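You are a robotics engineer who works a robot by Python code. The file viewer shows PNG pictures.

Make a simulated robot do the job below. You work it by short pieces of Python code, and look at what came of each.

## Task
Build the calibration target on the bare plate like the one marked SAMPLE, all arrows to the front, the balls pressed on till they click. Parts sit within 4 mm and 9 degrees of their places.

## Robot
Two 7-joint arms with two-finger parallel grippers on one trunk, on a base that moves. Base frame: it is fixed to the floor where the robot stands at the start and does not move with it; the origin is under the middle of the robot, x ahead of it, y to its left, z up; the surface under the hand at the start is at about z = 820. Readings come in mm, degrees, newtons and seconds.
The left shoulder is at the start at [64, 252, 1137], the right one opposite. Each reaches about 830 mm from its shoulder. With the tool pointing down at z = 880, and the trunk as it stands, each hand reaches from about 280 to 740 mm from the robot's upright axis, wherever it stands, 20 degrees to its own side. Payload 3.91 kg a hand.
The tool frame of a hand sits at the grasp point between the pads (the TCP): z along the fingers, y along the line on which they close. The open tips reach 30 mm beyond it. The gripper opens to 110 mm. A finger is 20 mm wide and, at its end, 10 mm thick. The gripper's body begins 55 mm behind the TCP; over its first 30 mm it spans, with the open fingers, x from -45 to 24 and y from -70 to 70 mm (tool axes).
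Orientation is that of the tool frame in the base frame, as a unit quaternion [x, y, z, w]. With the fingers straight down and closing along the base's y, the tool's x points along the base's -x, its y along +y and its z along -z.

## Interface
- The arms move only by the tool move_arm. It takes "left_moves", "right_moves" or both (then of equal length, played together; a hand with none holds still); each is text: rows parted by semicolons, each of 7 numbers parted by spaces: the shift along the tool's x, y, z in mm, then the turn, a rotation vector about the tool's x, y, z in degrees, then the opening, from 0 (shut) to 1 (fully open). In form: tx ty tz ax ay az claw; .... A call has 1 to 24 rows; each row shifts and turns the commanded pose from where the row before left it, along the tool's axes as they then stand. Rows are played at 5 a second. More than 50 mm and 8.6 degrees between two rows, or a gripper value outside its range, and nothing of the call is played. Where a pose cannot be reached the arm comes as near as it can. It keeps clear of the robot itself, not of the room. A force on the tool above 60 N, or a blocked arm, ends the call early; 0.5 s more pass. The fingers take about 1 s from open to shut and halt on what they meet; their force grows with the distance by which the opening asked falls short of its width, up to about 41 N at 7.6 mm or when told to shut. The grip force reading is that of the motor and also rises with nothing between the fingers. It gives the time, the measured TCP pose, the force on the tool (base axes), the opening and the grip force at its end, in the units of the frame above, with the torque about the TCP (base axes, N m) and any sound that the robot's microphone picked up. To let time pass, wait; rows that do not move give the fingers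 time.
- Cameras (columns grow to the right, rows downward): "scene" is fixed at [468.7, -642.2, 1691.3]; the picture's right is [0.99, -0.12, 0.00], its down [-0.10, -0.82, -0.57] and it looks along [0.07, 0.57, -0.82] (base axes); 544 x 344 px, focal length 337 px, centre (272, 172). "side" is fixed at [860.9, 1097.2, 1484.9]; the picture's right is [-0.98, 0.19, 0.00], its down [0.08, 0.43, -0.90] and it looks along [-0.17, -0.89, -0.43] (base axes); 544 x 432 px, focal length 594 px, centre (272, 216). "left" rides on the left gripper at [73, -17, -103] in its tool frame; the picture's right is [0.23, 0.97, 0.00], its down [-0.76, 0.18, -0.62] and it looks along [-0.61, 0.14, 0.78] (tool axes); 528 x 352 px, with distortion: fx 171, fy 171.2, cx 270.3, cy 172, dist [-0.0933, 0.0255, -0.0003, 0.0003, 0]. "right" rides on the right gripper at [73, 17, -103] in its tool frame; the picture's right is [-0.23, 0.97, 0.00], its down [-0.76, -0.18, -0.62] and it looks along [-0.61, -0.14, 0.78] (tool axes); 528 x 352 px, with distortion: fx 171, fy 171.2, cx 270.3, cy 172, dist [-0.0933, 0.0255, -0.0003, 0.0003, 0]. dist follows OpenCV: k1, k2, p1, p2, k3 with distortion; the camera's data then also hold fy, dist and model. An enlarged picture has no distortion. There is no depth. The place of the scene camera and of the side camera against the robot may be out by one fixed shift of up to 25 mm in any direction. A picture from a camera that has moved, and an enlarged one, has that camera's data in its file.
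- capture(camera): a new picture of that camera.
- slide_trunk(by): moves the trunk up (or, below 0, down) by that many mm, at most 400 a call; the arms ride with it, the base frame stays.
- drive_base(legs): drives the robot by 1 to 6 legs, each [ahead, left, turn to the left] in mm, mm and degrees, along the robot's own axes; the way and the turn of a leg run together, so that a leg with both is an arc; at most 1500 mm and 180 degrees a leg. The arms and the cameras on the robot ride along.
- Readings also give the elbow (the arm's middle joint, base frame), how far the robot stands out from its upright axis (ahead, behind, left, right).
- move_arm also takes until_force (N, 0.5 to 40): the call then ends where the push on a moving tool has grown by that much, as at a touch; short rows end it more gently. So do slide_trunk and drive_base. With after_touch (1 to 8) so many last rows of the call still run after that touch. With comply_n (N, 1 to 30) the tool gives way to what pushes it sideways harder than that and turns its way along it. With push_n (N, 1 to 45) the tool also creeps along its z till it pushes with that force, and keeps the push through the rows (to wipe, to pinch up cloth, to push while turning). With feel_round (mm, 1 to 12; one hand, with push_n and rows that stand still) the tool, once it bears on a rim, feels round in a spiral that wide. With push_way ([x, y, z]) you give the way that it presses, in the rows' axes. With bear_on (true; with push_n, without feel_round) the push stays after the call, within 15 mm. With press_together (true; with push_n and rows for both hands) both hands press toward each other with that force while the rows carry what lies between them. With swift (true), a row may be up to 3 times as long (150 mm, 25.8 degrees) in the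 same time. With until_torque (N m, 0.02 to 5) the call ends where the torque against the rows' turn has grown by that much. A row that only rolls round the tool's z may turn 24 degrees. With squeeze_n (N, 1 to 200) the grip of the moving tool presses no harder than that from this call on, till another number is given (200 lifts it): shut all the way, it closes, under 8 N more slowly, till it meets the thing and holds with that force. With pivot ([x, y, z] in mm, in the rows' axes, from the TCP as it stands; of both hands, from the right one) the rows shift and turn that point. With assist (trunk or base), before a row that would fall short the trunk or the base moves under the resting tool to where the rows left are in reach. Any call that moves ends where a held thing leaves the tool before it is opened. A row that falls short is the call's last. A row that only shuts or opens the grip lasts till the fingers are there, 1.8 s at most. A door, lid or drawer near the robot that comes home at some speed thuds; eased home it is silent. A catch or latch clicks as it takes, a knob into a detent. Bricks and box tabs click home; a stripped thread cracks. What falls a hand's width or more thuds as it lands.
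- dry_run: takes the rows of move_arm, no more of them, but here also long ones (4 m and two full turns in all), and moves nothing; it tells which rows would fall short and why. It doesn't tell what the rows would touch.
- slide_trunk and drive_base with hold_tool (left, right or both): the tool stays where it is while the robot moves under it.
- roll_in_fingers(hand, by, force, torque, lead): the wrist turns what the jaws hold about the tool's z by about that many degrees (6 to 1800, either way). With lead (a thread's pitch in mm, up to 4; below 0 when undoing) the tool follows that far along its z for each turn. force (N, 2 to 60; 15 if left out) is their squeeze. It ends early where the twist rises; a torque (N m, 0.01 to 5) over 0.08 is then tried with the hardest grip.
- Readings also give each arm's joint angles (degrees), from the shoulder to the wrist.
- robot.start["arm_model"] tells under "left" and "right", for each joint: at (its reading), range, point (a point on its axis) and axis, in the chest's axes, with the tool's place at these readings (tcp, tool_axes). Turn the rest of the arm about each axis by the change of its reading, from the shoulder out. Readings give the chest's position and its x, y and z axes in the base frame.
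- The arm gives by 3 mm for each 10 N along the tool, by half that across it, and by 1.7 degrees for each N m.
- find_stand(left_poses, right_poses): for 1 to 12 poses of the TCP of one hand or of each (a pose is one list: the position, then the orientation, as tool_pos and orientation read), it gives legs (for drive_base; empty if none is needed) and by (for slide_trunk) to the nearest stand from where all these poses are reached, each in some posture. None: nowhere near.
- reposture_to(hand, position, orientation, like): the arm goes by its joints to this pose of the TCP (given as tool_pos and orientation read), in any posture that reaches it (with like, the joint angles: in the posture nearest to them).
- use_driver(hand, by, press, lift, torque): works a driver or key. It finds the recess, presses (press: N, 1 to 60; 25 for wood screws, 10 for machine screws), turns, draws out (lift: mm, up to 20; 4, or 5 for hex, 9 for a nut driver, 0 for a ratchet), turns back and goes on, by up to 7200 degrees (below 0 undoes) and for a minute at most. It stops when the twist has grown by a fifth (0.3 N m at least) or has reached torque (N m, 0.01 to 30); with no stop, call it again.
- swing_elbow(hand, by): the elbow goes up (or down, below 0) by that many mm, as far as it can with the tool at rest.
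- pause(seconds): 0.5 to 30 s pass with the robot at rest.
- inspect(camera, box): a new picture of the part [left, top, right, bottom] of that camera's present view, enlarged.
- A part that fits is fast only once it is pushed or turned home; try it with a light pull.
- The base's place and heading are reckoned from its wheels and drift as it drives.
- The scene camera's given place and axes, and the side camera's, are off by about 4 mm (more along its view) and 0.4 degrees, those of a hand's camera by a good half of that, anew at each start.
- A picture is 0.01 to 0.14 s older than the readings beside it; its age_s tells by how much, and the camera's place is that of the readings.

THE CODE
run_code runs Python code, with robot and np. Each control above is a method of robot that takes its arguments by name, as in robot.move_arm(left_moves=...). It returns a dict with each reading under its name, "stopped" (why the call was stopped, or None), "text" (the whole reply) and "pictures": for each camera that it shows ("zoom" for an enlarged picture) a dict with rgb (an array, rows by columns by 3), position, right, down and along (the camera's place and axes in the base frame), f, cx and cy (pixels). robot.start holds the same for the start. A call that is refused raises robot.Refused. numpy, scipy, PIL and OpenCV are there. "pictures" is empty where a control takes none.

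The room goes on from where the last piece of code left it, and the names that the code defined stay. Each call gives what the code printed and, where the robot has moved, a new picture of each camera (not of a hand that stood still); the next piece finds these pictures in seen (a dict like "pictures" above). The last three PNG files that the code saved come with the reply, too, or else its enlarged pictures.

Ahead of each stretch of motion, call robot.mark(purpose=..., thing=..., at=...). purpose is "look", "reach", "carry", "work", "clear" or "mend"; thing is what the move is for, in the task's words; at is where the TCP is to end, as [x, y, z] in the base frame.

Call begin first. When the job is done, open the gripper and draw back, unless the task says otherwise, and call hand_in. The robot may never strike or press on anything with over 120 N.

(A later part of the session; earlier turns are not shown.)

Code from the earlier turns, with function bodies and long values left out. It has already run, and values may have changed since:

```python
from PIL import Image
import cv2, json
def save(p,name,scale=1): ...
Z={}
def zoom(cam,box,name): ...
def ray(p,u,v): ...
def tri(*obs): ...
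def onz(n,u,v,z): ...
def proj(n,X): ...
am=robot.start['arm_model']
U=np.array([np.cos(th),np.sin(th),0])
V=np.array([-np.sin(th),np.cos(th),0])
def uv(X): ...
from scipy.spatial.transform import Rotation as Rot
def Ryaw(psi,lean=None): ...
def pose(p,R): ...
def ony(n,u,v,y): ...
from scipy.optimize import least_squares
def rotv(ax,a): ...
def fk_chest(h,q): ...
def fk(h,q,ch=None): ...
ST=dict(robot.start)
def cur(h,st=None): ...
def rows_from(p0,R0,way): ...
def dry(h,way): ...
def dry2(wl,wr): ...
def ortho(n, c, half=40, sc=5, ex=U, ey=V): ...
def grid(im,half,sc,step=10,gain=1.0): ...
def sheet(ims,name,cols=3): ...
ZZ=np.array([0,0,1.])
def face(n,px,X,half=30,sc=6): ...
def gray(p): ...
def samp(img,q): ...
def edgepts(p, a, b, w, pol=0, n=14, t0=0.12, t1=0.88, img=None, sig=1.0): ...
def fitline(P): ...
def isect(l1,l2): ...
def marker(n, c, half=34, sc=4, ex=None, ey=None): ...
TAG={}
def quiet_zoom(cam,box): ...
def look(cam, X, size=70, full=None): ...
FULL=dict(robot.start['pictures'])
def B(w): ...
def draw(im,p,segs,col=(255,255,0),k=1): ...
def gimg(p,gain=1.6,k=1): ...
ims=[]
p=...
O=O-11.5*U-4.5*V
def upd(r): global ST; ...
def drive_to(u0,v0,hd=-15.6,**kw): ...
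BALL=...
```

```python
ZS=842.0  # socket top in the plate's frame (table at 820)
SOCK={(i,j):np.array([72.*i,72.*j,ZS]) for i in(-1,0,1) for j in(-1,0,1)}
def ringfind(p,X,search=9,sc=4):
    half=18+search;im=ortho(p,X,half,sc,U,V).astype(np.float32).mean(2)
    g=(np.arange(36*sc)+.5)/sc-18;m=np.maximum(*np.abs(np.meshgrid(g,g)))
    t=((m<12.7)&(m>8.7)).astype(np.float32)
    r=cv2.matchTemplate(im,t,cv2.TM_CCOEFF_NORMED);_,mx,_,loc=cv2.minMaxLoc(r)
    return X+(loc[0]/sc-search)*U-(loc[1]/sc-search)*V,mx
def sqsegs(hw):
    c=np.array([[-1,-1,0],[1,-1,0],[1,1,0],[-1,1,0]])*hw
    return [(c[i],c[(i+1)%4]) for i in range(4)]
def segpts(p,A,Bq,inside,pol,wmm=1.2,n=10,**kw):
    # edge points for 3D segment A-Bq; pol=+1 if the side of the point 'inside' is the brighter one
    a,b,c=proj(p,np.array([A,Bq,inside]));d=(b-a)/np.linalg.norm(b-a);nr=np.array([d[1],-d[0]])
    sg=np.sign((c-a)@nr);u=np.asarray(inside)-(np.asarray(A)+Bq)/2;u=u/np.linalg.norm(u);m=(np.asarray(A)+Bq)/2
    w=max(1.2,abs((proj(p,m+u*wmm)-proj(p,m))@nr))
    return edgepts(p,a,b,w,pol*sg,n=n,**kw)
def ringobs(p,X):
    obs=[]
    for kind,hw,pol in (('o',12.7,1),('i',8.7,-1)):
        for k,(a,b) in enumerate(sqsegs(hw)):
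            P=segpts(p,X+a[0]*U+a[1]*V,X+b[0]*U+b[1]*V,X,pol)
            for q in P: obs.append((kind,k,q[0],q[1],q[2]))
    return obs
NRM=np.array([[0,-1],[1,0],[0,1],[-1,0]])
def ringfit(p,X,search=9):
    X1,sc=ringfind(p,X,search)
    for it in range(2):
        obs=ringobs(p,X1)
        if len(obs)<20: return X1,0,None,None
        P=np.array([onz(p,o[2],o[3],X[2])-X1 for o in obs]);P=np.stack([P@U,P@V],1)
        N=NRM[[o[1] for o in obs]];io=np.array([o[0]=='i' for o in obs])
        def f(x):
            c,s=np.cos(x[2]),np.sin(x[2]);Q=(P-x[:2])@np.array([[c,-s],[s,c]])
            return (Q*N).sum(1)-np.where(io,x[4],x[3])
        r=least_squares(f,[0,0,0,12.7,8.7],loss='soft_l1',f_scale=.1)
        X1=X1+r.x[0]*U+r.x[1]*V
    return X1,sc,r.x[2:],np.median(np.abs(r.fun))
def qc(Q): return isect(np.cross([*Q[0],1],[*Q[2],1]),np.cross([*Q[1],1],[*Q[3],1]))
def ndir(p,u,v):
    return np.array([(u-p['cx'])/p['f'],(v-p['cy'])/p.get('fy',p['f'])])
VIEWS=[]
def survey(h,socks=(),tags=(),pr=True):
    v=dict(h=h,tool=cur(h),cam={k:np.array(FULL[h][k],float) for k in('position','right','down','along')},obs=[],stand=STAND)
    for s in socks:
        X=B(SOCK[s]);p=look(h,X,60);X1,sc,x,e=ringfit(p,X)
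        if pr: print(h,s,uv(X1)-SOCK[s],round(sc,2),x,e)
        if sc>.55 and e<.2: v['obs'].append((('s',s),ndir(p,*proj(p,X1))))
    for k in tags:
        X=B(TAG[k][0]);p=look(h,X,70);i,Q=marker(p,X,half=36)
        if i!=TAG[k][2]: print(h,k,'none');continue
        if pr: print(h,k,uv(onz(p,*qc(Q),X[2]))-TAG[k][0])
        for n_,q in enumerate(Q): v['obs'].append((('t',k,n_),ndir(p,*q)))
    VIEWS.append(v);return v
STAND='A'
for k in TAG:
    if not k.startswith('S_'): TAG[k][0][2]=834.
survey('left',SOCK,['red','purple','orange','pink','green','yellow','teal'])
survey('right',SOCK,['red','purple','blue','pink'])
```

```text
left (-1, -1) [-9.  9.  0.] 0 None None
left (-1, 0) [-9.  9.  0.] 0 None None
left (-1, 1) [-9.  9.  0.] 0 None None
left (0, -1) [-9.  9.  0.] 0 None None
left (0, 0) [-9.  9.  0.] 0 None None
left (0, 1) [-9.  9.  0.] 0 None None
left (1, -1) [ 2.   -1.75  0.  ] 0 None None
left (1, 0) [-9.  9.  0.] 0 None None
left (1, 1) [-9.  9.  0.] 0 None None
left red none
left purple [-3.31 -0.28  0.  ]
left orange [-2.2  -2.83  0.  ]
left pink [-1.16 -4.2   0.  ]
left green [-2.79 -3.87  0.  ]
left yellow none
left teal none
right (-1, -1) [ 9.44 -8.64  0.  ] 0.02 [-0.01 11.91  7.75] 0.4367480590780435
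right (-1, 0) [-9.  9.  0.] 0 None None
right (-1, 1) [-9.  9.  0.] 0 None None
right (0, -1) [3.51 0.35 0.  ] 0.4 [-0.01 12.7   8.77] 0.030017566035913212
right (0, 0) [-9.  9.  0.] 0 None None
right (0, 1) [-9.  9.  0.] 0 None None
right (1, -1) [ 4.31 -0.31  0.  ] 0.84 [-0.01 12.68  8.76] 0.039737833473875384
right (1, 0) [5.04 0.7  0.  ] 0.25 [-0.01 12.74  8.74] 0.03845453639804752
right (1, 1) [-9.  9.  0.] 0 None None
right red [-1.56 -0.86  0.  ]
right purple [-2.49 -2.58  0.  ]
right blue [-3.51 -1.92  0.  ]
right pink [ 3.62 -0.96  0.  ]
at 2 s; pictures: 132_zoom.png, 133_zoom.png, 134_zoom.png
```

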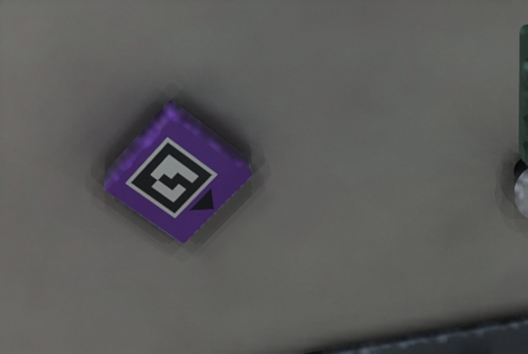

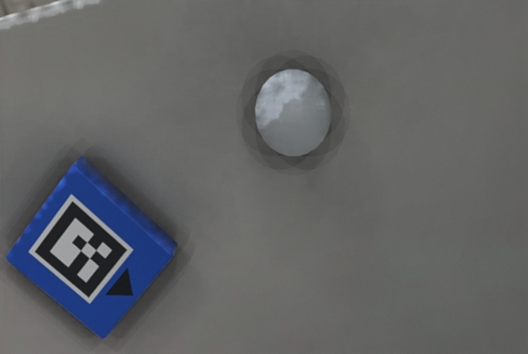

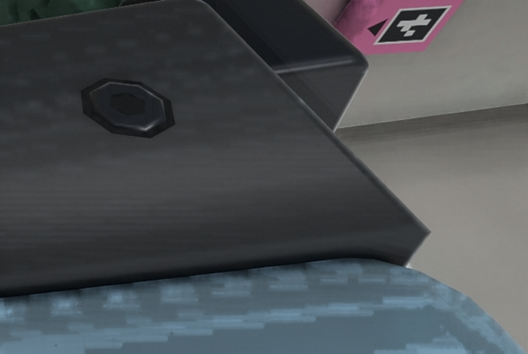

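```python
def cap(h):
    FULL[h]=robot.capture(camera=h)['pictures'][h];return FULL[h]
def tiny(): Image.fromarray(np.zeros((8,8,3),np.uint8)).save('none.png')
VIEWS=[]
cap('left');cap('right')
survey('left',SOCK,['red','purple','orange','pink','green','yellow','teal'])
survey('right',SOCK,['red','purple','blue','pink'])
for h in ['left','right']:
    p0,R0=cur(h);print(h,R0.T@(FULL[h]['position']-p0))
p=look('right',B([200,-300,860]),300);save(p,'m.png',2)
```

```text
left (-1, -1) [ 1.89 -1.4   0.  ] 0.88 [-0.01 12.66  8.45] 0.051455356708940414
left (-1, 0) [ 2.33 -1.37  0.  ] 0.89 [-0.   12.55  8.63] 0.07258902853064075
left (-1, 1) [ 2.69 -1.28  0.  ] 0.87 [-0.01 12.4   8.81] 0.043063113336974546
left (0, -1) [ 1.87 -1.96  0.  ] 0.9 [-0.   12.62  8.55] 0.046776693905363764
left (0, 0) [ 2.31 -1.85  0.  ] 0.89 [-0.   12.59  8.59] 0.03782797401925375
left (0, 1) [ 2.74 -1.77  0.  ] 0.87 [-0.   12.52  8.65] 0.06657826594062044
left (1, -1) [ 1.74 -2.35  0.  ] 0.9 [-0.01 12.63  8.51] 0.04710565152253121
left (1, 0) [ 2.27 -2.34  0.  ] 0.89 [-0.01 12.63  8.56] 0.03334222599576275
left (1, 1) [ 2.92 -2.29  0.  ] 0.89 [-0.01 12.6   8.59] 0.048663916902428106
left red [-1.87 -0.62  0.  ]
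left purple [-3.32 -0.28  0.  ]
left orange [-2.28 -2.74  0.  ]
left pink [-1.08 -4.09  0.  ]
left green [-2.93 -3.78  0.  ]
left yellow [ 0.5  -1.43  0.  ]
left teal [ 1.46 -1.53  0.  ]
right (-1, -1) [2.74 0.99 0.  ] 0.88 [-0.01 12.66  8.79] 0.0274631005192445
right (-1, 0) [3.33 2.06 0.  ] 0.88 [-0.01 12.66  8.81] 0.03684957556164292
right (-1, 1) [4.03 3.18 0.  ] 0.83 [-0.01 12.69  8.8 ] 0.03266651392412445
right (0, -1) [3.5  0.34 0.  ] 0.9 [-0.01 12.67  8.76] 0.033178202118652855
right (0, 0) [4.2  1.39 0.  ] 0.9 [-0.01 12.68  8.79] 0.035455014511760474
right (0, 1) [4.95 2.52 0.  ] 0.89 [-0.01 12.71  8.78] 0.025462094029906623
right (1, -1) [ 4.31 -0.27  0.  ] 0.92 [-0.01 12.69  8.75] 0.044071334633845716
right (1, 0) [5.04 0.68 0.  ] 0.89 [-0.01 12.72  8.74] 0.049409443768811734
right (1, 1) [5.8  1.75 0.  ] 0.87 [-0.01 12.74  8.74] 0.03599342591524124
right red [-1.55 -0.89  0.  ]
right purple [-2.45 -2.55  0.  ]
right blue [-3.58 -1.95  0.  ]
right pink [ 3.6  -1.01  0.  ]
left [  74.4   -18.01 -101.9 ]
right [  72.85   16.37 -102.54]
at 2 s; pictures: m.png
```

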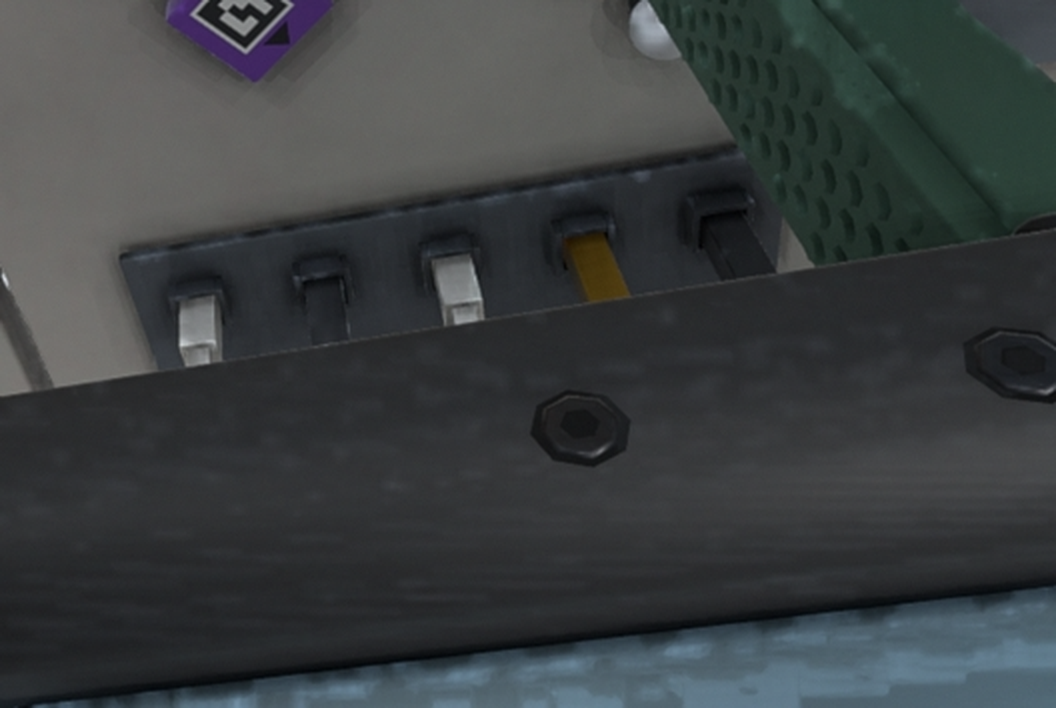

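```python
def chest(): return np.array(ST['chest position']),np.array(ST['chest axes']).T
def ik(h,p,R,q0,ez=None,w=0.02):
    ch=chest();rg=np.array(am[h]['range'],float);q0=np.clip(np.array(q0,float),rg[:,0]+.5,rg[:,1]-.5)
    def f(q):
        a,Ra,pts,_=fk(h,q,ch)
        r=[*(a-p),*(np.degrees(Rot.from_matrix(Ra@R.T).as_rotvec())*3),*(w*(q-q0))]
        if ez is not None: r.append(.3*(pts[3][2]-ez))
        return r
    r=least_squares(f,q0,bounds=(rg[:,0],rg[:,1]))
    return r.x,np.linalg.norm(r.fun[:6]),fk(h,r.x,ch)[2]
# frame of the plate as seen from this stand
th=np.radians(-15.6-0.45);U=np.array([np.cos(th),np.sin(th),0]);V=np.array([-np.sin(th),np.cos(th),0])
O=O+2.4*U-1.5*V
def RW(psi): return Ryaw(np.degrees(th)+psi)
for ez in [1130,1090,1060]:
  for w_,z in [((-124,-370),950),((-124,-370),860),((-108,-112),900),((-108,112),900),((245,-199),880),((245,-367),900),((72,72),900)]:
    q,e,pts=ik('right',B([*w_,z]),RW(0),[60,60,0,120,100,-100,45],ez,w=.003)
    print(ez,w_,z,q.round(0),round(e,1),uv(pts[3]).round(0),np.linalg.norm(pts[5]-pts[1]).round(0))
tiny()
```

```text
1130 (-124, -370) 950 [127.  97. -99. 142.  90. -92.  45.] 0.0 [-363. -565. 1130.] 268.0
1130 (-124, -370) 860 [ 109.   95. -102.  139.   75.  -76.   46.] 0.0 [-349. -565. 1130.] 282.0
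1130 (-108, -112) 900 [ 116.   39. -101.  140.   82.  -83.  102.] 0.0 [ -75. -416. 1130.] 276.0
1130 (-108, 112) 900 [116.  -3. -98. 108.  87. -83. 112.] 0.0 [ -23. -182. 1130.] 424.0
1130 (245, -199) 880 [ 117.   21. -106.   51.  100.  -78.   29.] 0.0 [ -32. -322. 1130.] 603.0
1130 (245, -367) 900 [ 117.   34. -102.   44.   98.  -82.   10.] 0.0 [ -60. -391. 1130.] 615.0
1130 (72, 72) 900 [116.   4. -98.  82.  91. -82.  78.] 0.0 [ -19. -220. 1130.] 524.0
1090 (-124, -370) 950 [ -12.   79.   44.  142.   88. -100.   45.] 0.0 [-361. -562. 1090.] 268.0
1090 (-124, -370) 860 [-20.  80.  30. 139.  73. -84.  44.] 0.0 [-363. -562. 1090.] 282.0
1090 (-108, -112) 900 [107.  40. -91. 140.  80. -91. 100.] 0.0 [ -81. -420. 1090.] 276.0
1090 (-108, 112) 900 [109.  -2. -92. 108.  82. -91. 111.] 0.0 [ -25. -185. 1090.] 424.0
1090 (245, -199) 880 [108.  22. -84.  51.  82. -87.  30.] 0.0 [ -36. -325. 1090.] 603.0
1090 (245, -367) 900 [106.  34. -72.  44.  75. -91.  10.] 0.0 [ -63. -389. 1090.] 615.0
1090 (72, 72) 900 [108.   4. -87.  82.  82. -91.  78.] 0.0 [ -22. -222. 1090.] 524.0
1060 (-124, -370) 950 [   3.   75.   32.  142.   87. -105.   44.] 0.0 [-357. -556. 1060.] 268.0
1060 (-124, -370) 860 [ -8.  75.  21. 139.  71. -90.  42.] 0.0 [-370. -556. 1060.] 282.0
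1060 (-108, -112) 900 [100.  40. -84. 140.  78. -97.  99.] 0.0 [ -88. -419. 1060.] 276.0
1060 (-108, 112) 900 [103.  -2. -88. 108.  78. -97. 110.] 0.0 [ -31. -185. 1060.] 424.0
1060 (245, -199) 880 [101.  20. -67.  51.  67. -94.  28.] 0.0 [ -40. -317. 1060.] 603.0
1060 (245, -367) 900 [ 98.  30. -49.  44.  56. -99.   6.] 0.0 [ -62. -376. 1060.] 615.0
1060 (72, 72) 900 [103.   3. -80.  82.  74. -97.  76.] 0.0 [ -28. -218. 1060.] 524.0
at 2 s; pictures: none.png
```

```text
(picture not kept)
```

```python
def show(r,h):
    print('t',r['clock'],'stop',r['stopped'],'pos',uv(r[h+'_tool_pos']),'F',r[h+'_contact_force'],'M',r[h+'_moment'],'gap',r[h+'_finger_gap'],r[h+'_finger_force'],'q',r[h+'_joint angles'],'elb',uv(r[h+'_elbow']).round(0))
    known=('clock','left_','right_','trunk','robot x','stands','chest')
    for l in r['text'].split('\n'):
        if not l.startswith(known): print('   |',l)
BALL[1]=np.array([-126.5,-367.5,840.]);
tgt=B([BALL[1][0],BALL[1][1],945]);q,e,pts=ik('right',tgt,RW(0),[3,75,32,142,87,-105,44],1065,w=.003);print(q,e)
robot.mark(purpose='reach',thing='ball',at=B([BALL[1][0],BALL[1][1],860]).tolist())
r=upd(robot.reposture_to(hand='right',position=tgt.tolist(),orientation=Rot.from_matrix(RW(0)).as_quat().tolist(),like=q.tolist()));show(r,'right')
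cap('right')
survey('right',[(-1,-1),(0,-1),(1,-1),(-1,0),(0,0)],['red','purple','blue'])
p0,R0=cur('right');print(R0.T@(FULL['right']['position']-p0),p0-tgt)
save(look('right',B(BALL[1]),60),'m.png',1)
```

```text
[  -0.25   75.47   33.26  142.29   86.26 -103.55   44.83] 5.053903107112633e-05
t 4.3 stop None pos [-126.83 -366.82  944.8 ] F [0.4, 0.1, -0.2] M [0.01, -0.01, -0.02] gap 110.0 0.1 q [-3.5, 76.1, 36.5, 142.2, 87.0, -102.6, 44.4] elb [-362. -555. 1070.]
right (-1, -1) [1.   1.24 0.  ] 0.81 [-0.   12.72  8.79] 0.07941484511786001
right (0, -1) [1.84 1.24 0.  ] 0.88 [-0.   12.73  8.74] 0.05156111841794786
right (1, -1) [2.82 1.19 0.  ] 0.91 [ 0.   12.74  8.72] 0.02281221704093639
right (-1, 0) [-9.  9.  0.] 0 None None
right (0, 0) [ 7.25 -3.62  0.  ] 0.18 [-0.01 12.02  8.84] 0.13746576589080473
right red none
right purple none
right blue none
[  72.92   16.42 -102.76] [-0.13  0.75 -0.2 ]
at 4 s; pictures: scene, right, side, m.png
```

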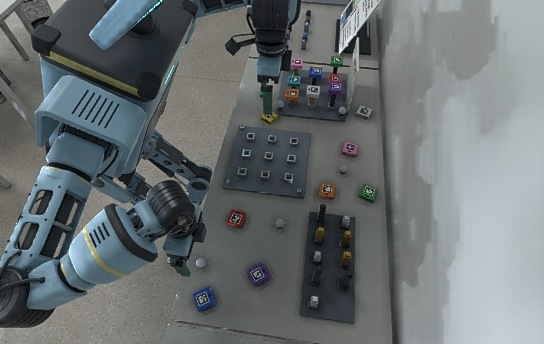

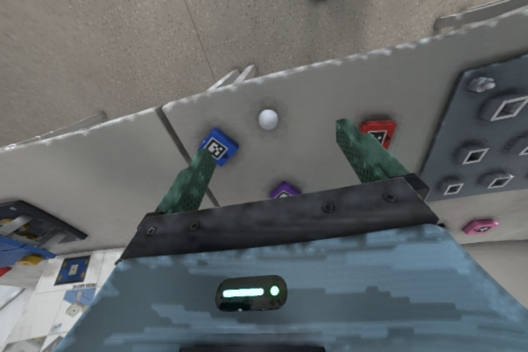

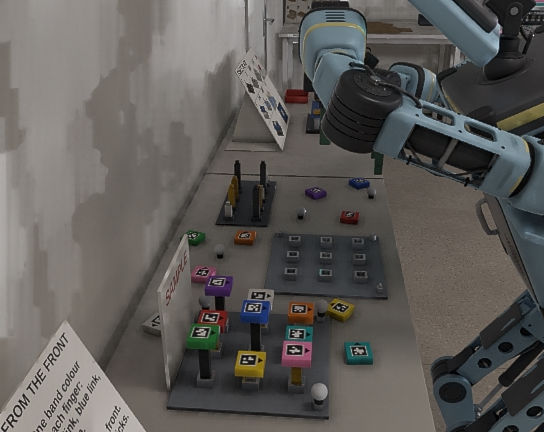

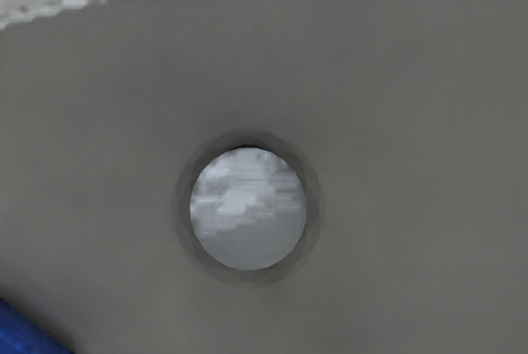

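```python
def camR(p): return np.array([p['right'],p['down'],p['along']],float).T
def spherefit(p,X,r=12.,wmm=3.,pol=0,angs=None,img=None,fixr=False):
    o=np.asarray(p['position'],float);X=np.asarray(X,float);img=gray(p) if img is None else img
    from scipy.ndimage import gaussian_filter1d
    angs=np.arange(0,360,4) if angs is None else angs
    for it,w in enumerate([wmm,wmm/2,.8]):
        d=X-o;D=np.linalg.norm(d);d/=D;e1=np.asarray(p['right'])-d*(d@p['right']);e1/=np.linalg.norm(e1);e2=np.cross(d,e1)
        rr=D*np.tan(np.arcsin(r/D));s=np.arange(-w-.6,w+.6,.04);rays=[]
        for a in np.radians(angs):
            e=np.cos(a)*e1+np.sin(a)*e2;q=proj(p,X+(rr+s)[:,None]*e)
            g=gaussian_filter1d(samp(img,q),4,order=1,mode='nearest');g=np.abs(g) if pol==0 else -g*pol
            g[np.abs(s)>w]=-1e9;i=int(np.argmax(g));v=X+(rr+s[i])*e-o;rays.append(v/np.linalg.norm(v))
        rays=np.array(rays)
        def f(x):
            c=X+x-o;return np.linalg.norm(np.cross(rays,c),axis=1)-r
        res=least_squares(f,[0,0,0],loss='cauchy',f_scale=.1 if it else .3);X=X+res.x
    return X,np.median(np.abs(res.fun)),rays
def atz(o,X,z): return o+(X-o)*(z-o[2])/(X[2]-o[2])
p=look('right',B(BALL[1]),60);X,e,_=spherefit(p,onz(p,248,208,842),pol=1);print(uv(X),e,uv(atz(p['position'],X,842)))
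FOBS={'left':[],'right':[]}
def fingerobs(h,tool=None,showit=None):
    p0,R0=tool or cur(h);gp=ST[h+'_finger_gap']/2;ims=[]
    for s in (-1,1):
        T=lambda x,y,z:p0+R0@np.array([x,y,z])
        p=look(h,T(0,s*gp,20),45);img=np.asarray(p['rgb']).astype(float)[...,0]
        g=gp+1
        for name,a,b,ins in [('tip',T(8,s*g,30),T(-9,s*g,30),T(0,s*g,25)),('back',T(-10,s*g,29),T(-10,s*g,8),T(-5,s*g,20)),('front',T(10,s*(g+1),30),T(10,s*(g+9),30),T(10,s*(g+5),25))]:
            a_,b_,c_=proj(p,np.array([a,b,ins]));d=(b_-a_)/np.linalg.norm(b_-a_);sg=np.sign((c_-a_)@np.array([d[1],-d[0]]))
            P=edgepts(p,a_,b_,18,-sg,n=14,img=img);l=fitline(P);P=P[np.abs(P[:,:2]@l[:2]+l[2])<1]
            FOBS[h].append(dict(name=name,s=s,gp=gp,d=np.array([ndir(p,*q[:2]) for q in P])))
            if name=='tip': im=gimg(p,2)
            for q in P: cv2.circle(im,(int(q[0]),int(q[1])),1,(255,0,0),-1)
        ims.append(im)
    return ims
cap('left');ims=fingerobs('right')+fingerobs('left');sheet(ims,'m.png',2)
```

```text
[-123.85 -370.87  847.75] 0.033104363285833216 [-121.68 -371.44  842.  ]
at 4 s; pictures: m.png
```

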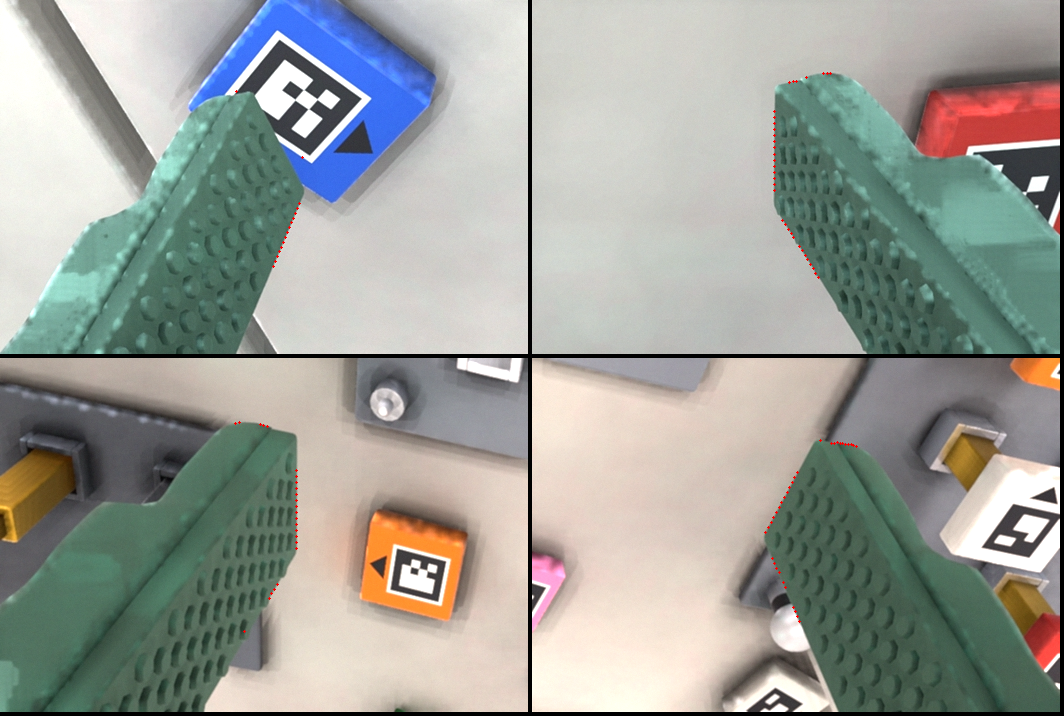

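```python
FOBS={'left':[],'right':[]}
picks={('right',-1):[(303.5,193.5),(253,92.5)],('right',1):[(243,205),(243,85)],('left',-1):[(297,194),(296.5,75)],('left',1):[(233.5,177),(285,81)]}
for (h,s),pp in picks.items():
    p0,R0=cur(h);gp=ST[h+'_finger_gap']/2;p=look(h,p0+R0@np.array([0,s*gp,20]),45)
    for x,q in zip((-10,10),pp): FOBS[h].append((x,s,gp,ndir(p,*q)))
RN={'left':np.array([[0.23,0.97,0.0],[-0.76,0.18,-0.62],[-0.61,0.14,0.78]]).T,'right':None}
for h in ['left','right']:
    p0,R0=cur(h);Rc=R0.T@camR(FULL[h]);tc=R0.T@(FULL[h]['position']-p0)
    print(h,tc);print(np.array2string(Rc.T,precision=4))
    for dg in [None,0,1]:
        def f(x):
            r=[]
            for fx,s,gp,d in FOBS[h]:
                c=Rc.T@(np.array([fx,s*(gp+(x[3] if dg is None else dg)),30])-x[:3]);r+=list((c[:2]/c[2]-d)*c[2])
            return r
        r=least_squares(f,[*tc,0]);print(dg,r.x,np.abs(r.fun).max())
tiny()
```

```text
left [  74.41  -17.6  -103.1 ]
[[ 0.227   0.9738  0.0008]
 [-0.7605  0.1779 -0.6245]
 [-0.6083  0.1412  0.781 ]]
None [  75.46  -19.8  -110.21    3.46] 0.24103191380359287
0 [  71.12  -18.65 -102.1     0.  ] 0.6660566385504652
1 [  72.37  -18.98 -104.45    0.  ] 0.5369448335708389
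right [  72.92   16.42 -102.76]
[[-0.2289  0.9735  0.0024]
 [-0.7608 -0.1773 -0.6243]
 [-0.6073 -0.1448  0.7812]]
None [  74.39   17.2  -105.69    2.74] 0.3718472263467944
0 [ 70.97  16.4  -99.42   0.  ] 0.6933927824465705
1 [  72.22   16.69 -101.71    0.  ] 0.5398930933954578
at 4 s; pictures: none.png
```

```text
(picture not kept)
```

```python
print(VIEWS[0]['cam']['position'],FULL['left']['position'],VIEWS[0]['tool'][0],cur('left')[0])
print(np.degrees(Rot.from_matrix(camR(VIEWS[0]['cam'])@camR(FULL['left']).T).as_rotvec()))
def densepath(keys,rad=45):
    # keys: dicts p (base), optional v (mm a row on the way to it), r (corner radius); returns points, speed limits, index of each key
    P=[np.asarray(k['p'],float) for k in keys];n=len(P);pts=[P[0]];vs=[keys[1].get('v',45)];idx=[0];last=P[0]
    def line(a,b,v):
        for t in np.linspace(0,1,41)[1:]: pts.append(a+(b-a)*t);vs.append(v)
    for i in range(1,n):
        v=keys[i].get('v',45)
        if i==n-1: line(last,P[i],v);idx.append(len(pts)-1);break
        a=P[i]-last;b=P[i+1]-P[i];la=np.linalg.norm(a);lb=np.linalg.norm(b);r=keys[i].get('r',rad)
        ra=min(r,la*.999);rb=min(r,lb*(.5 if i<n-2 else .999))
        A=P[i]-a/max(la,1e-9)*ra;Bq=P[i]+b/max(lb,1e-9)*rb
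        line(last,A,v);v2=keys[i+1].get('v',45)
        for j,t in enumerate(np.linspace(0,1,41)[1:]):
            pts.append((1-t)**2*A+2*t*(1-t)*P[i]+t*t*Bq);vs.append(v+(v2-v)*t)
            if j==19: idx.append(len(pts)-1)
        last=Bq
    return np.array(pts),np.array(vs,float),idx
def plan(keys,wmax=8.3,acc=16.,n=None):
    # keys carry p, psi (about the vertical, plate frame) or R, and g (gap in mm); unset ones are blended
    pts,vs,idx=densepath(keys);s=np.r_[0,np.cumsum(np.linalg.norm(np.diff(pts,axis=0),axis=1)+1e-4)]
    def chan(name):
        ks=[(s[idx[i]],k[name]) for i,k in enumerate(keys) if name in k]
        return np.interp(s,[a for a,b in ks],[b for a,b in ks])
    psi=chan('psi');g=chan('g');tx=chan('tx');ty=chan('ty')
    Rs=[RW(a)@Rot.from_rotvec(np.radians([b,c,0])).as_matrix() for a,b,c in zip(psi,tx,ty)]
    dp=np.diff(s);dr=np.sqrt(np.diff(psi)**2+np.diff(tx)**2+np.diff(ty)**2)
    L=np.maximum(dp,dr*45/wmax);vm=np.minimum(45.,vs[1:]*L/dp);vm=np.minimum(vm,22*L/np.maximum(np.abs(np.diff(g)),1e-6))
    v=np.r_[0,np.minimum(vm[:-1],vm[1:]),0]
    for i in range(1,len(v)): v[i]=min(v[i],np.sqrt(v[i-1]**2+2*acc*L[i-1]))
    for i in range(len(v)-2,-1,-1): v[i]=min(v[i],np.sqrt(v[i+1]**2+2*acc*L[i]))
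    t=np.r_[0,np.cumsum(2*L/(v[:-1]+v[1:]+1e-9))];N=max(int(np.ceil(t[-1])),n or 1)
    out=[]
    for k in range(1,N+1):
        f=np.interp(k*t[-1]/N,t,np.arange(len(t)));I=lambda a:np.interp(f,np.arange(len(t)),a)
        out.append((np.array([I(pts[:,c]) for c in range(3)]),RW(I(psi))@Rot.from_rotvec(np.radians([I(tx),I(ty),0])).as_matrix(),float(np.clip(I(g)/110,0,1))))
    return out
def decomp(R,near=0):
    # R = RW(psi) * tilt(tx,ty)
    r=least_squares(lambda x:Rot.from_matrix((RW(x[0])@Rot.from_rotvec(np.radians([x[1],x[2],0])).as_matrix()).T@R).as_rotvec(),[np.degrees(np.arctan2(-R[0,1],R[1,1])-th),0,0])
    x=r.x;x[0]+=360*round((near-x[0])/360);return x
PSI={'left':0.,'right':0.};GAP={'left':110.,'right':110.}
def startkey(h):
    p,R=toolpose(h);a,b,c=decomp(R,PSI[h]);return dict(p=p,psi=a,tx=b,ty=c,g=GAP[h])
def toolpose(h): return cur(h)
def K(w,**kw):
    if 'psi' in kw: kw.setdefault('tx',0);kw.setdefault('ty',0)
    return dict(p=B(w),**kw)
def move(check=True,same=False,**kw):
    hs=[h for h in('left','right') if h in kw];ks={h:[startkey(h)]+kw.pop(h) for h in hs}
    ws={h:plan(ks[h]) for h in hs};n=max(len(w) for w in ws.values())
    if same: ws={h:plan(ks[h],n=n) for h in hs}
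    for h in hs: ws[h]=ws[h]+[ws[h][-1]]*(n-len(ws[h]))
    rows={h:rows_from(*toolpose(h),ws[h]).split('; ') for h in hs}
    parts=int(np.ceil(n/24));cuts=np.linspace(0,n,parts+1).astype(int)
    if check:
        st=int(np.ceil(n/24));sel=list(range(n-1,-1,-st))[::-1]
        tx=robot.dry_run(**{h+'_moves':rows_from(*toolpose(h),[ws[h][i] for i in sel]) for h in hs})['text']
        if check=='only': print(n,'rows:',tx);return ws
        if 'every row' not in tx: raise RuntimeError(tx)
    for a,b in zip(cuts[:-1],cuts[1:]):
        r=upd(robot.move_arm(**{h+'_moves':'; '.join(rows[h][a:b]) for h in hs},**kw))
        if r['stopped']: break
    for h in hs:
        PSI[h]=[k['psi'] for k in ks[h] if 'psi' in k][-1];GAP[h]=[k['g'] for k in ks[h] if 'g' in k][-1]
        show(r,h)
        if h not in r['pictures']: cap(h)
        LOG.append((h,ws[h][-1][:2],cur(h),{k:np.array(FULL[h][k]) for k in('position','right','down','along')}))
    return r
LOG=[]
BALL[1]=np.array([-122.0,-371.3,842.])
L=[K([-57,330,1045],psi=185.7,g=58)];Rr=[K([-122,-371.3,900],psi=0,g=38)]
ws=move(check='only',left=L,right=Rr)
print([uv(w[0]).round(0) for w in ws['right']][:6])
tiny()
```

```text
[ 456.9  -18.7 1242.9] [ 457.9  -17.9 1243.5] [ 533.4  -21.4 1141. ] [ 534.3  -21.  1140.4]
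[ 0.01 -0.05 -0.03]
26 rows: every row is in reach
[array([-126., -367.,  939.]), array([-125., -368.,  928.]), array([-124., -370.,  917.]), array([-123., -371.,  905.]), array([-122., -371.,  900.]), array([-122., -371.,  900.])]
at 4 s; pictures: scene, side, none.png
```

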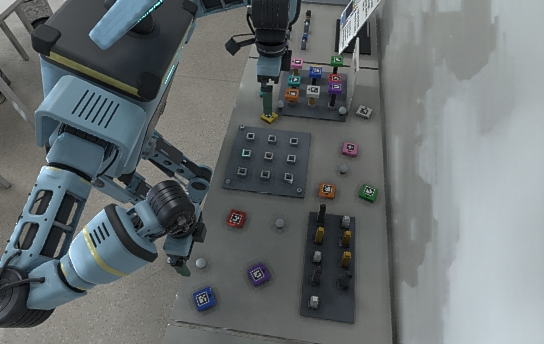

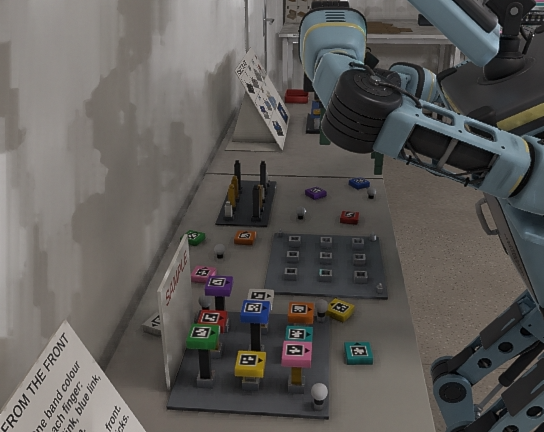

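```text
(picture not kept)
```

```python
survey('left',[(-1,-1),(0,0),(1,1),(1,-1),(-1,1)],[])
robot.mark(purpose='reach',thing='ball',at=B([-122,-371.3,860]).tolist())
r=move(left=[K([-57,330,1045],psi=150,g=58)],right=[K([-122,-371.3,900],psi=0,g=38)])
print(r['pictures'].keys())
for h in ['left','right']:
    cap(h);p0,R0=cur(h);print(h,R0.T@(FULL[h]['position']-p0),decomp(R0,PSI[h]))
survey('left',SOCK,['yellow','teal','S_orange','S_teal','S_pink','S_blue'])
survey('right',[(-1,-1),(0,-1),(1,-1)],['red','purple','blue'])
ims=[]
for h in ['right','left']:
    p0,R0=cur(h);gp=ST[h+'_finger_gap']/2
    for s in(-1,1):
        p=look(h,p0+R0@np.array([0,s*gp,20]),45);Z['f2%s%d'%(h,s)]=p;ims.append(gimg(p,1.8))
sheet(ims,'m.png',2)
```

```text
left (-1, -1) [-0.2  -0.26  0.  ] 0.88 [ 0.   12.66  8.47] 0.06326664761839496
left (0, 0) [-0.22 -0.05  0.  ] 0.89 [ 0.   12.62  8.61] 0.032073531142041034
left (1, 1) [-0.36  0.15  0.  ] 0.89 [ 0.   12.6   8.59] 0.04648073577449541
left (1, -1) [-0.23 -0.04  0.  ] 0.9 [ 0.   12.62  8.53] 0.058152972648901624
left (-1, 1) [-0.59  0.    0.  ] 0.87 [ 0.   12.41  8.82] 0.052804201385643346
t 8.9 stop None pos [ -56.64  330.68 1045.5 ] F [0.0, -0.2, -0.4] M [0.05, 0.03, -0.02] gap 58.5 0.1 q [144.2, 71.2, -99.5, 131.5, -72.6, 96.1, 30.6] elb [-234.  583. 1192.]
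   | left joints allow a turn about the tool's z of: [200.0, -140.0]
   | right joints allow a turn about the tool's z of: [130.0, -210.0]
t 8.9 stop None pos [-120.67 -370.87  900.  ] F [0.2, 0.4, 0.7] M [-0.03, 0.01, 0.02] gap 38.1 0.2 q [-5.8, 74.1, 29.5, 140.5, 78.0, -97.5, 42.1] elb [-371. -553. 1054.]
   | left joints allow a turn about the tool's z of: [200.0, -140.0]
   | right joints allow a turn about the tool's z of: [130.0, -210.0]
dict_keys([])
left [  73.65  -15.72 -102.55] [150.25  -0.12   0.3 ]
right [  73.63   16.47 -102.55] [-0.28  0.11 -0.02]
left (-1, -1) [-11.66  12.89   0.  ] 0.04 [-0.04 12.34  8.6 ] 0.6655182384229494
left (-1, 0) [ 2.45 -5.33  0.  ] 0.76 [ 0.01 12.59  8.66] 0.028058294521781768
left (-1, 1) [ 2.27 -5.13  0.  ] 0.82 [ 0.01 12.57  8.66] 0.02073930224829379
left (0, -1) [-9.  9.  0.] 0 None None
left (0, 0) [-5.5 -6.5  0. ] 0 None None
left (0, 1) [ 2.5  -4.75  0.  ] 0 None None
left (1, -1) [-9.  9.  0.] 0 None None
left (1, 0) [-9.  9.  0.] 0 None None
left (1, 1) [-9.  9.  0.] 0 None None
left yellow [-0.88 -4.29  0.  ]
left teal [-1.06 -5.01  0.  ]
left S_orange none
left S_teal [-1.48 -4.82  0.  ]
left S_pink [-1.57 -5.11  0.  ]
left S_blue none
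right (-1, -1) [-9.  9.  0.] 0 None None
right (0, -1) [4.15 4.06 0.  ] 0.36 [-0.   12.89  8.7 ] 0.07005121845012674
right (1, -1) [5.29 3.91 0.  ] 0.89 [-0.   12.91  8.67] 0.06993820376608717
right red [-0.58  1.1   0.  ]
right purple none
right blue [-1.14 -0.93  0.  ]
at 9 s; pictures: scene, right, left, side, m.png
```

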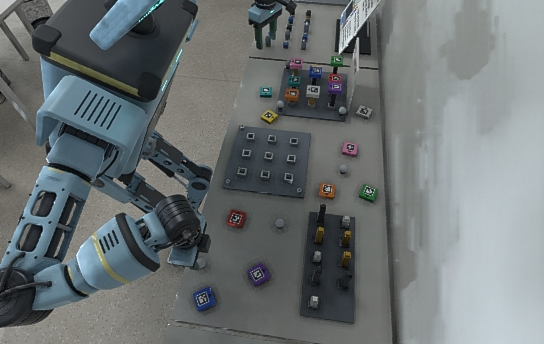

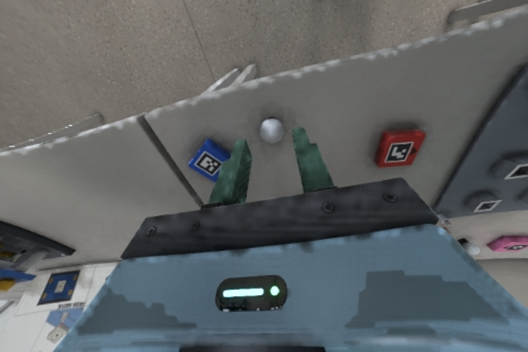

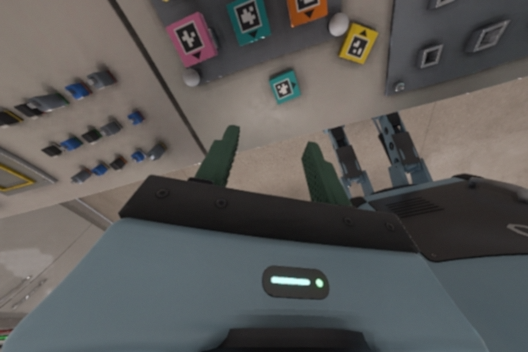

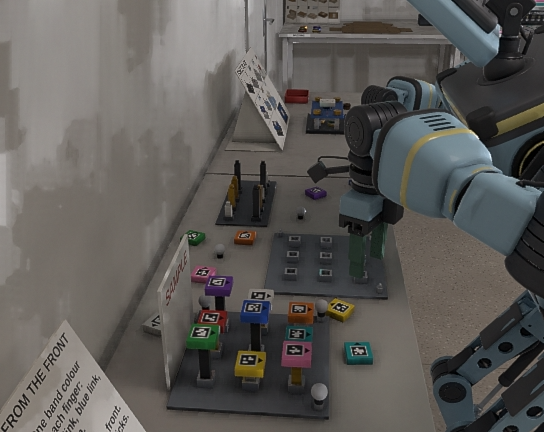

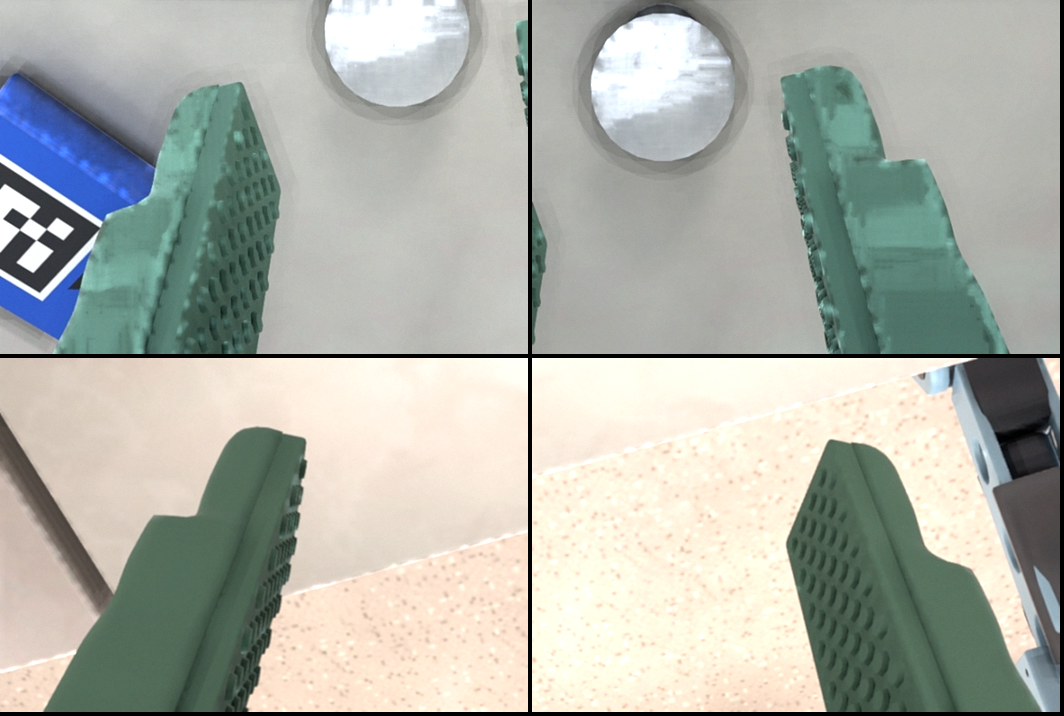

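```python
for (h,s),pp in {('right',-1):[(-10,(279,190)),(10,(242,81))],('right',1):[(10,(248,76))],('left',-1):[(10,(306,79))],('left',1):[(-10,(255,185)),(10,(298,80))]}.items():
    for x,q in pp: FOBS[h].append((x,s,ST[h+'_finger_gap']/2,ndir(Z['f2%s%d'%(h,s)],*q)))
def nominal(h):
    s=1 if h=='right' else -1
    Rs=[v['tool'][1].T@camR(v['cam']) for v in VIEWS if v['h']==h]+[l[2][1].T@camR(l[3]) for l in LOG if l[0]==h]
    ts=[v['tool'][1].T@(v['cam']['position']-v['tool'][0]) for v in VIEWS if v['h']==h]+[l[2][1].T@(l[3]['position']-l[2][0]) for l in LOG if l[0]==h]
    return Rot.from_matrix(Rs).mean().as_matrix(),np.mean(ts,0),np.array(ts)
NOM={h:nominal(h) for h in('left','right')}
for h in NOM: print(h,NOM[h][1],NOM[h][2].std(0));print(np.array2string(NOM[h][0].T,precision=4))
def f(x):
    r=[]
    for k,h in enumerate(('left','right')):
        for fx,s,gp,d in FOBS[h]:
            c=NOM[h][0].T@(np.array([np.sign(fx)*x[7],s*(gp+x[6]),30])-x[3*k:3*k+3]);r+=list((c[:2]/c[2]-d)*c[2])
    return r
r=least_squares(f,[73,-17,-103,73,17,-103,1,10]);print(r.x,np.abs(r.fun).max(),np.std(r.fun))
p=look('right',B(BALL[1]),50);X,e,_=spherefit(p,B(BALL[1]),r=12.5,pol=1);print(uv(X),e,uv(atz(p['position'],X,842)))
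tiny()
```

```text
left [  74.03  -16.76 -102.52] [0.38 1.05 0.42]
[[ 0.2265  0.974   0.0004]
 [-0.7602  0.1771 -0.6252]
 [-0.609   0.1413  0.7805]]
right [  73.26   16.43 -102.6 ] [0.37 0.04 0.09]
[[-0.2286  0.9735  0.0009]
 [-0.7612 -0.1782 -0.6235]
 [-0.6068 -0.1432  0.7818]]
[  72.27  -18.93 -103.94   71.81   16.38 -101.39    0.86    9.63] 0.4269455401512824 0.13719776093621747
[-119.64 -370.4   839.44] 0.03910100339686107 [-120.82 -370.14  842.  ]
at 9 s; pictures: none.png
```

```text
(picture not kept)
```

```python
CAL={h:np.zeros(6) for h in('left','right')}   # shift (tool axes), turn (camera axes, deg)
FR={'A':np.array([O[0],O[1],0.,np.degrees(th)])}
MK={k:np.array([TAG[k][0][0],TAG[k][0][1],TAG[k][1]]) for k in TAG};MZ={'loose':834.}
def truecam(h,cam,cal):
    Rg=camR(cam);Rg=Rot.from_matrix(Rg).as_matrix();Rt=Rg@NOM[h][0].T
    return cam['position']+Rt@cal[:3],Rg@Rot.from_rotvec(np.radians(cal[3:])).as_matrix()
SZ={'S_orange':0,'S_teal':0,'S_yellow':0,'S_white':24,'S_red':24,'S_pink':24,'S_blue':48,'S_green':48,'S_purple':48}
def adjust(pr=True):
    global CAL
    stands=sorted({v['stand'] for v in VIEWS});tags=sorted({o[0][1] for v in VIEWS for o in v['obs'] if o[0][0]=='t'})
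    vs=[v for v in VIEWS if v['obs']]
    x0=np.r_[CAL['left'],CAL['right'],.86,9.63,23.6,MZ['loose'],877.,np.concatenate([FR[s] for s in stands]),np.concatenate([MK[k] for k in tags]),np.zeros(6*len(vs))]
    i0=17;i1=i0+4*len(stands);i2=i1+3*len(tags)
    def f(x):
        r=[];cal={'left':x[:6],'right':x[6:12]}
        for h in cal:
            r+=list(cal[h][:3]/2.5)+list(cal[h][3:]/.3)
            Rc=NOM[h][0]@Rot.from_rotvec(np.radians(cal[h][3:])).as_matrix();tc=NOM[h][1]+cal[h][:3]
            for fx,s,gp,d in FOBS[h]:
                c=Rc.T@(np.array([np.sign(fx)*x[13],s*(gp+x[12]),30])-tc);r+=list((c[:2]/c[2]-d)*c[2]/.3)
        for n,v in enumerate(vs):
            e=x[i2+6*n:i2+6*n+6];r+=list(e[:3]/.4)+list(e[3:]/.06)
            o,R=truecam(v['h'],v['cam'],cal[v['h']]);o=o+e[:3];R=Rot.from_rotvec(np.radians(e[3:])).as_matrix()@R
            fr=x[i0+4*stands.index(v['stand']):][:4];Rw=rotv(ZZ,np.radians(fr[3]));W=[]
            for key,d in v['obs']:
                if key[0]=='s': W.append(SOCK[key[1]])
                else:
                    m=x[i1+3*tags.index(key[1]):][:3];a=np.radians(m[2]+[45,-45,-135,135][key[2]]);s=x[14]/np.sqrt(2)
                    W.append([m[0]+s*np.cos(a),m[1]+s*np.sin(a),x[16]+SZ[key[1]] if key[1] in SZ else x[15]])
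            c=(np.array(W)@Rw.T+fr[:3]-o)@R
            r+=list(((c[:,:2]/c[:,2:]-np.array([d for _,d in v['obs']]))*c[:,2:]/.15).ravel())
        r.append((x[16]-877)/10)
        return np.array(r)
    res=least_squares(f,x0,loss='soft_l1',x_scale='jac');x=res.x
    CAL={'left':x[:6].copy(),'right':x[6:12].copy()};MZ['loose']=x[15];MZ['low']=x[16];MZ['ms']=x[14]
    for n,s in enumerate(stands): FR[s]=x[i0+4*n:i0+4*n+4].copy()
    for n,k in enumerate(tags): MK[k]=x[i1+3*n:i1+3*n+3].copy()
    if pr:
        print('cal',CAL,'g,w,ms,ztag,zlow',x[12:17],'rms',np.sqrt(np.mean(res.fun**2)));print('frames',FR)
        print({k:MK[k].round(1).tolist() for k in tags});print(x[i2:].reshape(-1,6)[-8:])
adjust()
```

```text
cal {'left': array([-1.26, -1.75, -1.84, -0.04, -0.18,  0.08]), 'right': array([-1.14,  0.18,  0.87, -0.07, -0.07,  0.  ])} g,w,ms,ztag,zlow [  1.     9.66  23.48 833.43 878.8 ] rms 0.4713316036287816
frames {'A': array([527.74,  -0.02,   2.02, -16.11])}
{'S_pink': [46.2, 401.7, -180.0], 'S_teal': [46.3, 330.1, -180.0], 'blue': [-94.2, -454.4, 33.3], 'green': [313.7, -82.4, -109.6], 'orange': [190.3, -92.6, -93.6], 'pink': [256.8, 79.2, -97.7], 'purple': [27.9, -375.6, 38.4], 'red': [-58.6, -228.7, 82.1], 'teal': [-58.6, 309.9, -84.2], 'yellow': [-29.6, 183.4, -30.7]}
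[[-0.17  0.6   0.02 -0.   -0.    0.03]
 [ 0.12 -0.06 -1.06 -0.05  0.01  0.  ]
 [ 0.23  0.05  0.28  0.04 -0.02 -0.02]
 [ 0.04  0.16 -0.19  0.01 -0.    0.  ]
 [ 0.16 -0.14  0.11 -0.04 -0.01 -0.04]
 [-0.73 -0.75  0.21 -0.03  0.01  0.02]]
at 9 s; pictures: none, as the robot has not moved
```

```python
def setframe(fr):
    global O,U,V,th
    O=np.array(fr[:3],float);th=np.radians(fr[3]);U=np.array([np.cos(th),np.sin(th),0]);V=np.array([-np.sin(th),np.cos(th),0])
setframe(FR['A'])
def uv(X): X=np.asarray(X,float)-O; return np.array([X@U,X@V,X[2]])
def ortho(n,c,half=40,sc=5,ex=None,ey=None):
    p=Z[n] if isinstance(n,str) else n
    ex=U if ex is None else ex;ey=V if ey is None else ey
    N=int(2*half*sc);g=(np.arange(N)+.5)/sc-half;A,Bq=np.meshgrid(g,-g)
    P=np.asarray(c,float)+A[...,None]*np.asarray(ex)+Bq[...,None]*np.asarray(ey)
    q=proj(p,P.reshape(-1,3)).reshape(N,N,2)-0.5
    return cv2.remap(np.asarray(p['rgb']).astype(np.uint8),q[...,0].astype(np.float32),q[...,1].astype(np.float32),cv2.INTER_CUBIC)
if '_look' not in globals(): _look=look
def look(cam,X,size=70):
    p=_look(cam,X,size)
    if cam in CAL:
        o,R=truecam(cam,FULL[cam],CAL[cam]);p=dict(p);p.update(position=o,right=R[:,0],down=R[:,1],along=R[:,2])
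    return p
def toolpose(h):
    # the hand's pose as its camera's place gives it
    Rg=Rot.from_matrix(camR(FULL[h])).as_matrix();R=Rg@NOM[h][0].T
    return np.asarray(FULL[h]['position'],float)-R@NOM[h][1],R
for k in MK: TAG[k]=(np.array([MK[k][0],MK[k][1],MZ['low']+SZ[k] if k in SZ else MZ['loose']]),MK[k][2],TAG[k][2])
ZB=MZ['loose']+5.0
p=look('right',B([-121,-370,ZB]),50);X,e,_=spherefit(p,B([-121,-370,ZB]),r=12.4,pol=1);Xb=uv(atz(p['position'],X,B([0,0,ZB])[2]));print(uv(X),e,Xb,uv(toolpose('right')[0]),uv(cur('right')[0]))
def rel(h,rows,**kw):
    r=upd(robot.move_arm(**{h+'_moves':rows},**kw));show(r,h);cap(h);return r
robot.mark(purpose='reach',thing='ball',at=B([Xb[0],Xb[1],ZB+21]).tolist())
r=move(check=False,right=[K([Xb[0],Xb[1],ZB+42],psi=0,g=36,r=12),K([Xb[0],Xb[1],ZB+21],psi=0,g=34,v=20)])
p=look('right',B(Xb),60);X2,e,_=spherefit(p,B(Xb),r=12.4,pol=1,wmm=1.5,angs=np.r_[55:126:4,235:306:4]);p0,R0=toolpose('right');print('in tool',R0.T@(X2-p0),e,uv(X2))
save(p,'m.png')
```

```text
[-119.98 -368.21  837.98] 0.0383589231844681 [-120.19 -368.16  838.43] [-122.01 -368.75  897.96] [-121.67 -368.74  897.98]
t 10.2 stop None pos [-120.48 -369.64  859.88] F [-0.7, 0.1, 0.3] M [0.01, -0.01, 0.0] gap 34.3 0.0 q [-7.3, 75.2, 20.9, 138.1, 71.3, -90.0, 41.5] elb [-367. -552. 1058.]
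   | right joints allow a turn about the tool's z of: [140.0, -210.0]
in tool [ 0.31  0.18 21.2 ] 0.03937218981732915 [-119.92 -369.4   838.82]
at 10 s; pictures: scene, right, side, m.png
```

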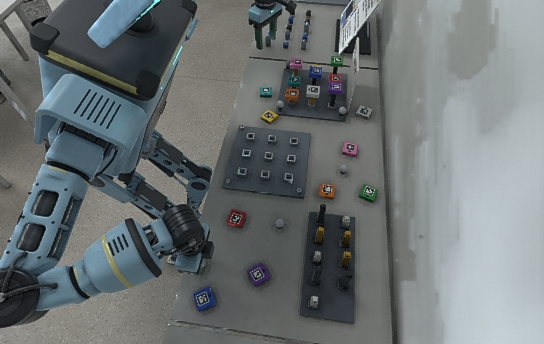

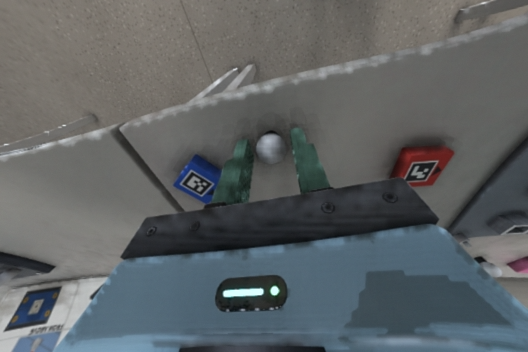

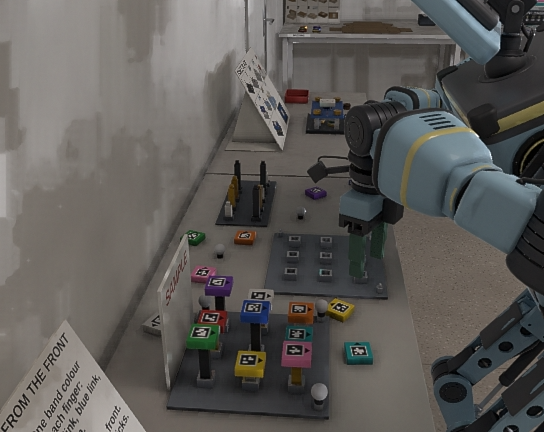

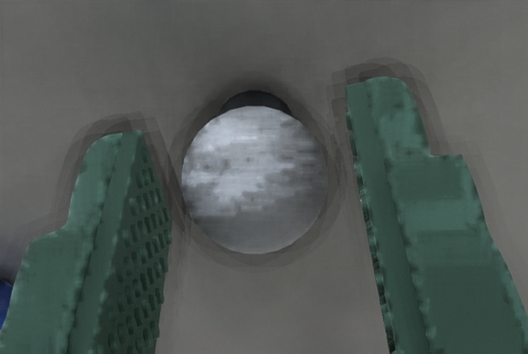

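```python
def grip(h,g,**kw):
    r=rel(h,'0 0 0 0 0 0 %.4f'%(g/110),**kw);GAP[h]=g;return r
r=grip('right',0)
assert 20<ST['right_finger_gap']<27
PIN={'FR':np.array([-108.,-112,846]),'FL':np.array([-108.,112,846]),'BR':np.array([108.,-112,846])}
robot.mark(purpose='carry',thing='ball',at=B([-108,-112,881]).tolist())
r=move(right=[K([-120,-369,905],psi=0,r=30),K([-55,-240,925],r=120),K([-108,-112,903],psi=0,g=0)])
p0,R0=toolpose('right');p=look('right',p0+R0@[0,0,35],62);X2,e,_=spherefit(p,p0+R0@[.3,0,21.2],r=12.4,pol=0,wmm=1.5,angs=np.r_[55:126:4,235:306:4]);print('in tool',R0.T@(X2-p0),e,uv(X2))
Z['h']=p;save(p,'m.png',2)
```

```text
t 10.7 stop None pos [-120.7  -369.6   859.98] F [0.3, -0.5, -0.7] M [-0.01, 0.02, -0.02] gap 22.6 40.9 q [-7.3, 75.2, 20.9, 138.1, 71.3, -90.1, 41.5] elb [-367. -552. 1058.]
   | right joints allow a turn about the tool's z of: [140.0, -210.0]
t 13.3 stop None pos [-108.64 -111.93  903.78] F [-0.7, -0.1, -0.7] M [-0.01, -0.03, 0.02] gap 22.6 40.9 q [-42.6, 145.0, 61.2, 141.0, 87.6, -66.5, 102.7] elb [ -76. -394. 1214.]
   | right joints allow a turn about the tool's z of: [70.0, -270.0]
in tool [ 0.12  0.08 21.32] 0.04130327210964779 [-109.07 -111.89  883.84]
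at 13 s; pictures: scene, right, side, m.png
```

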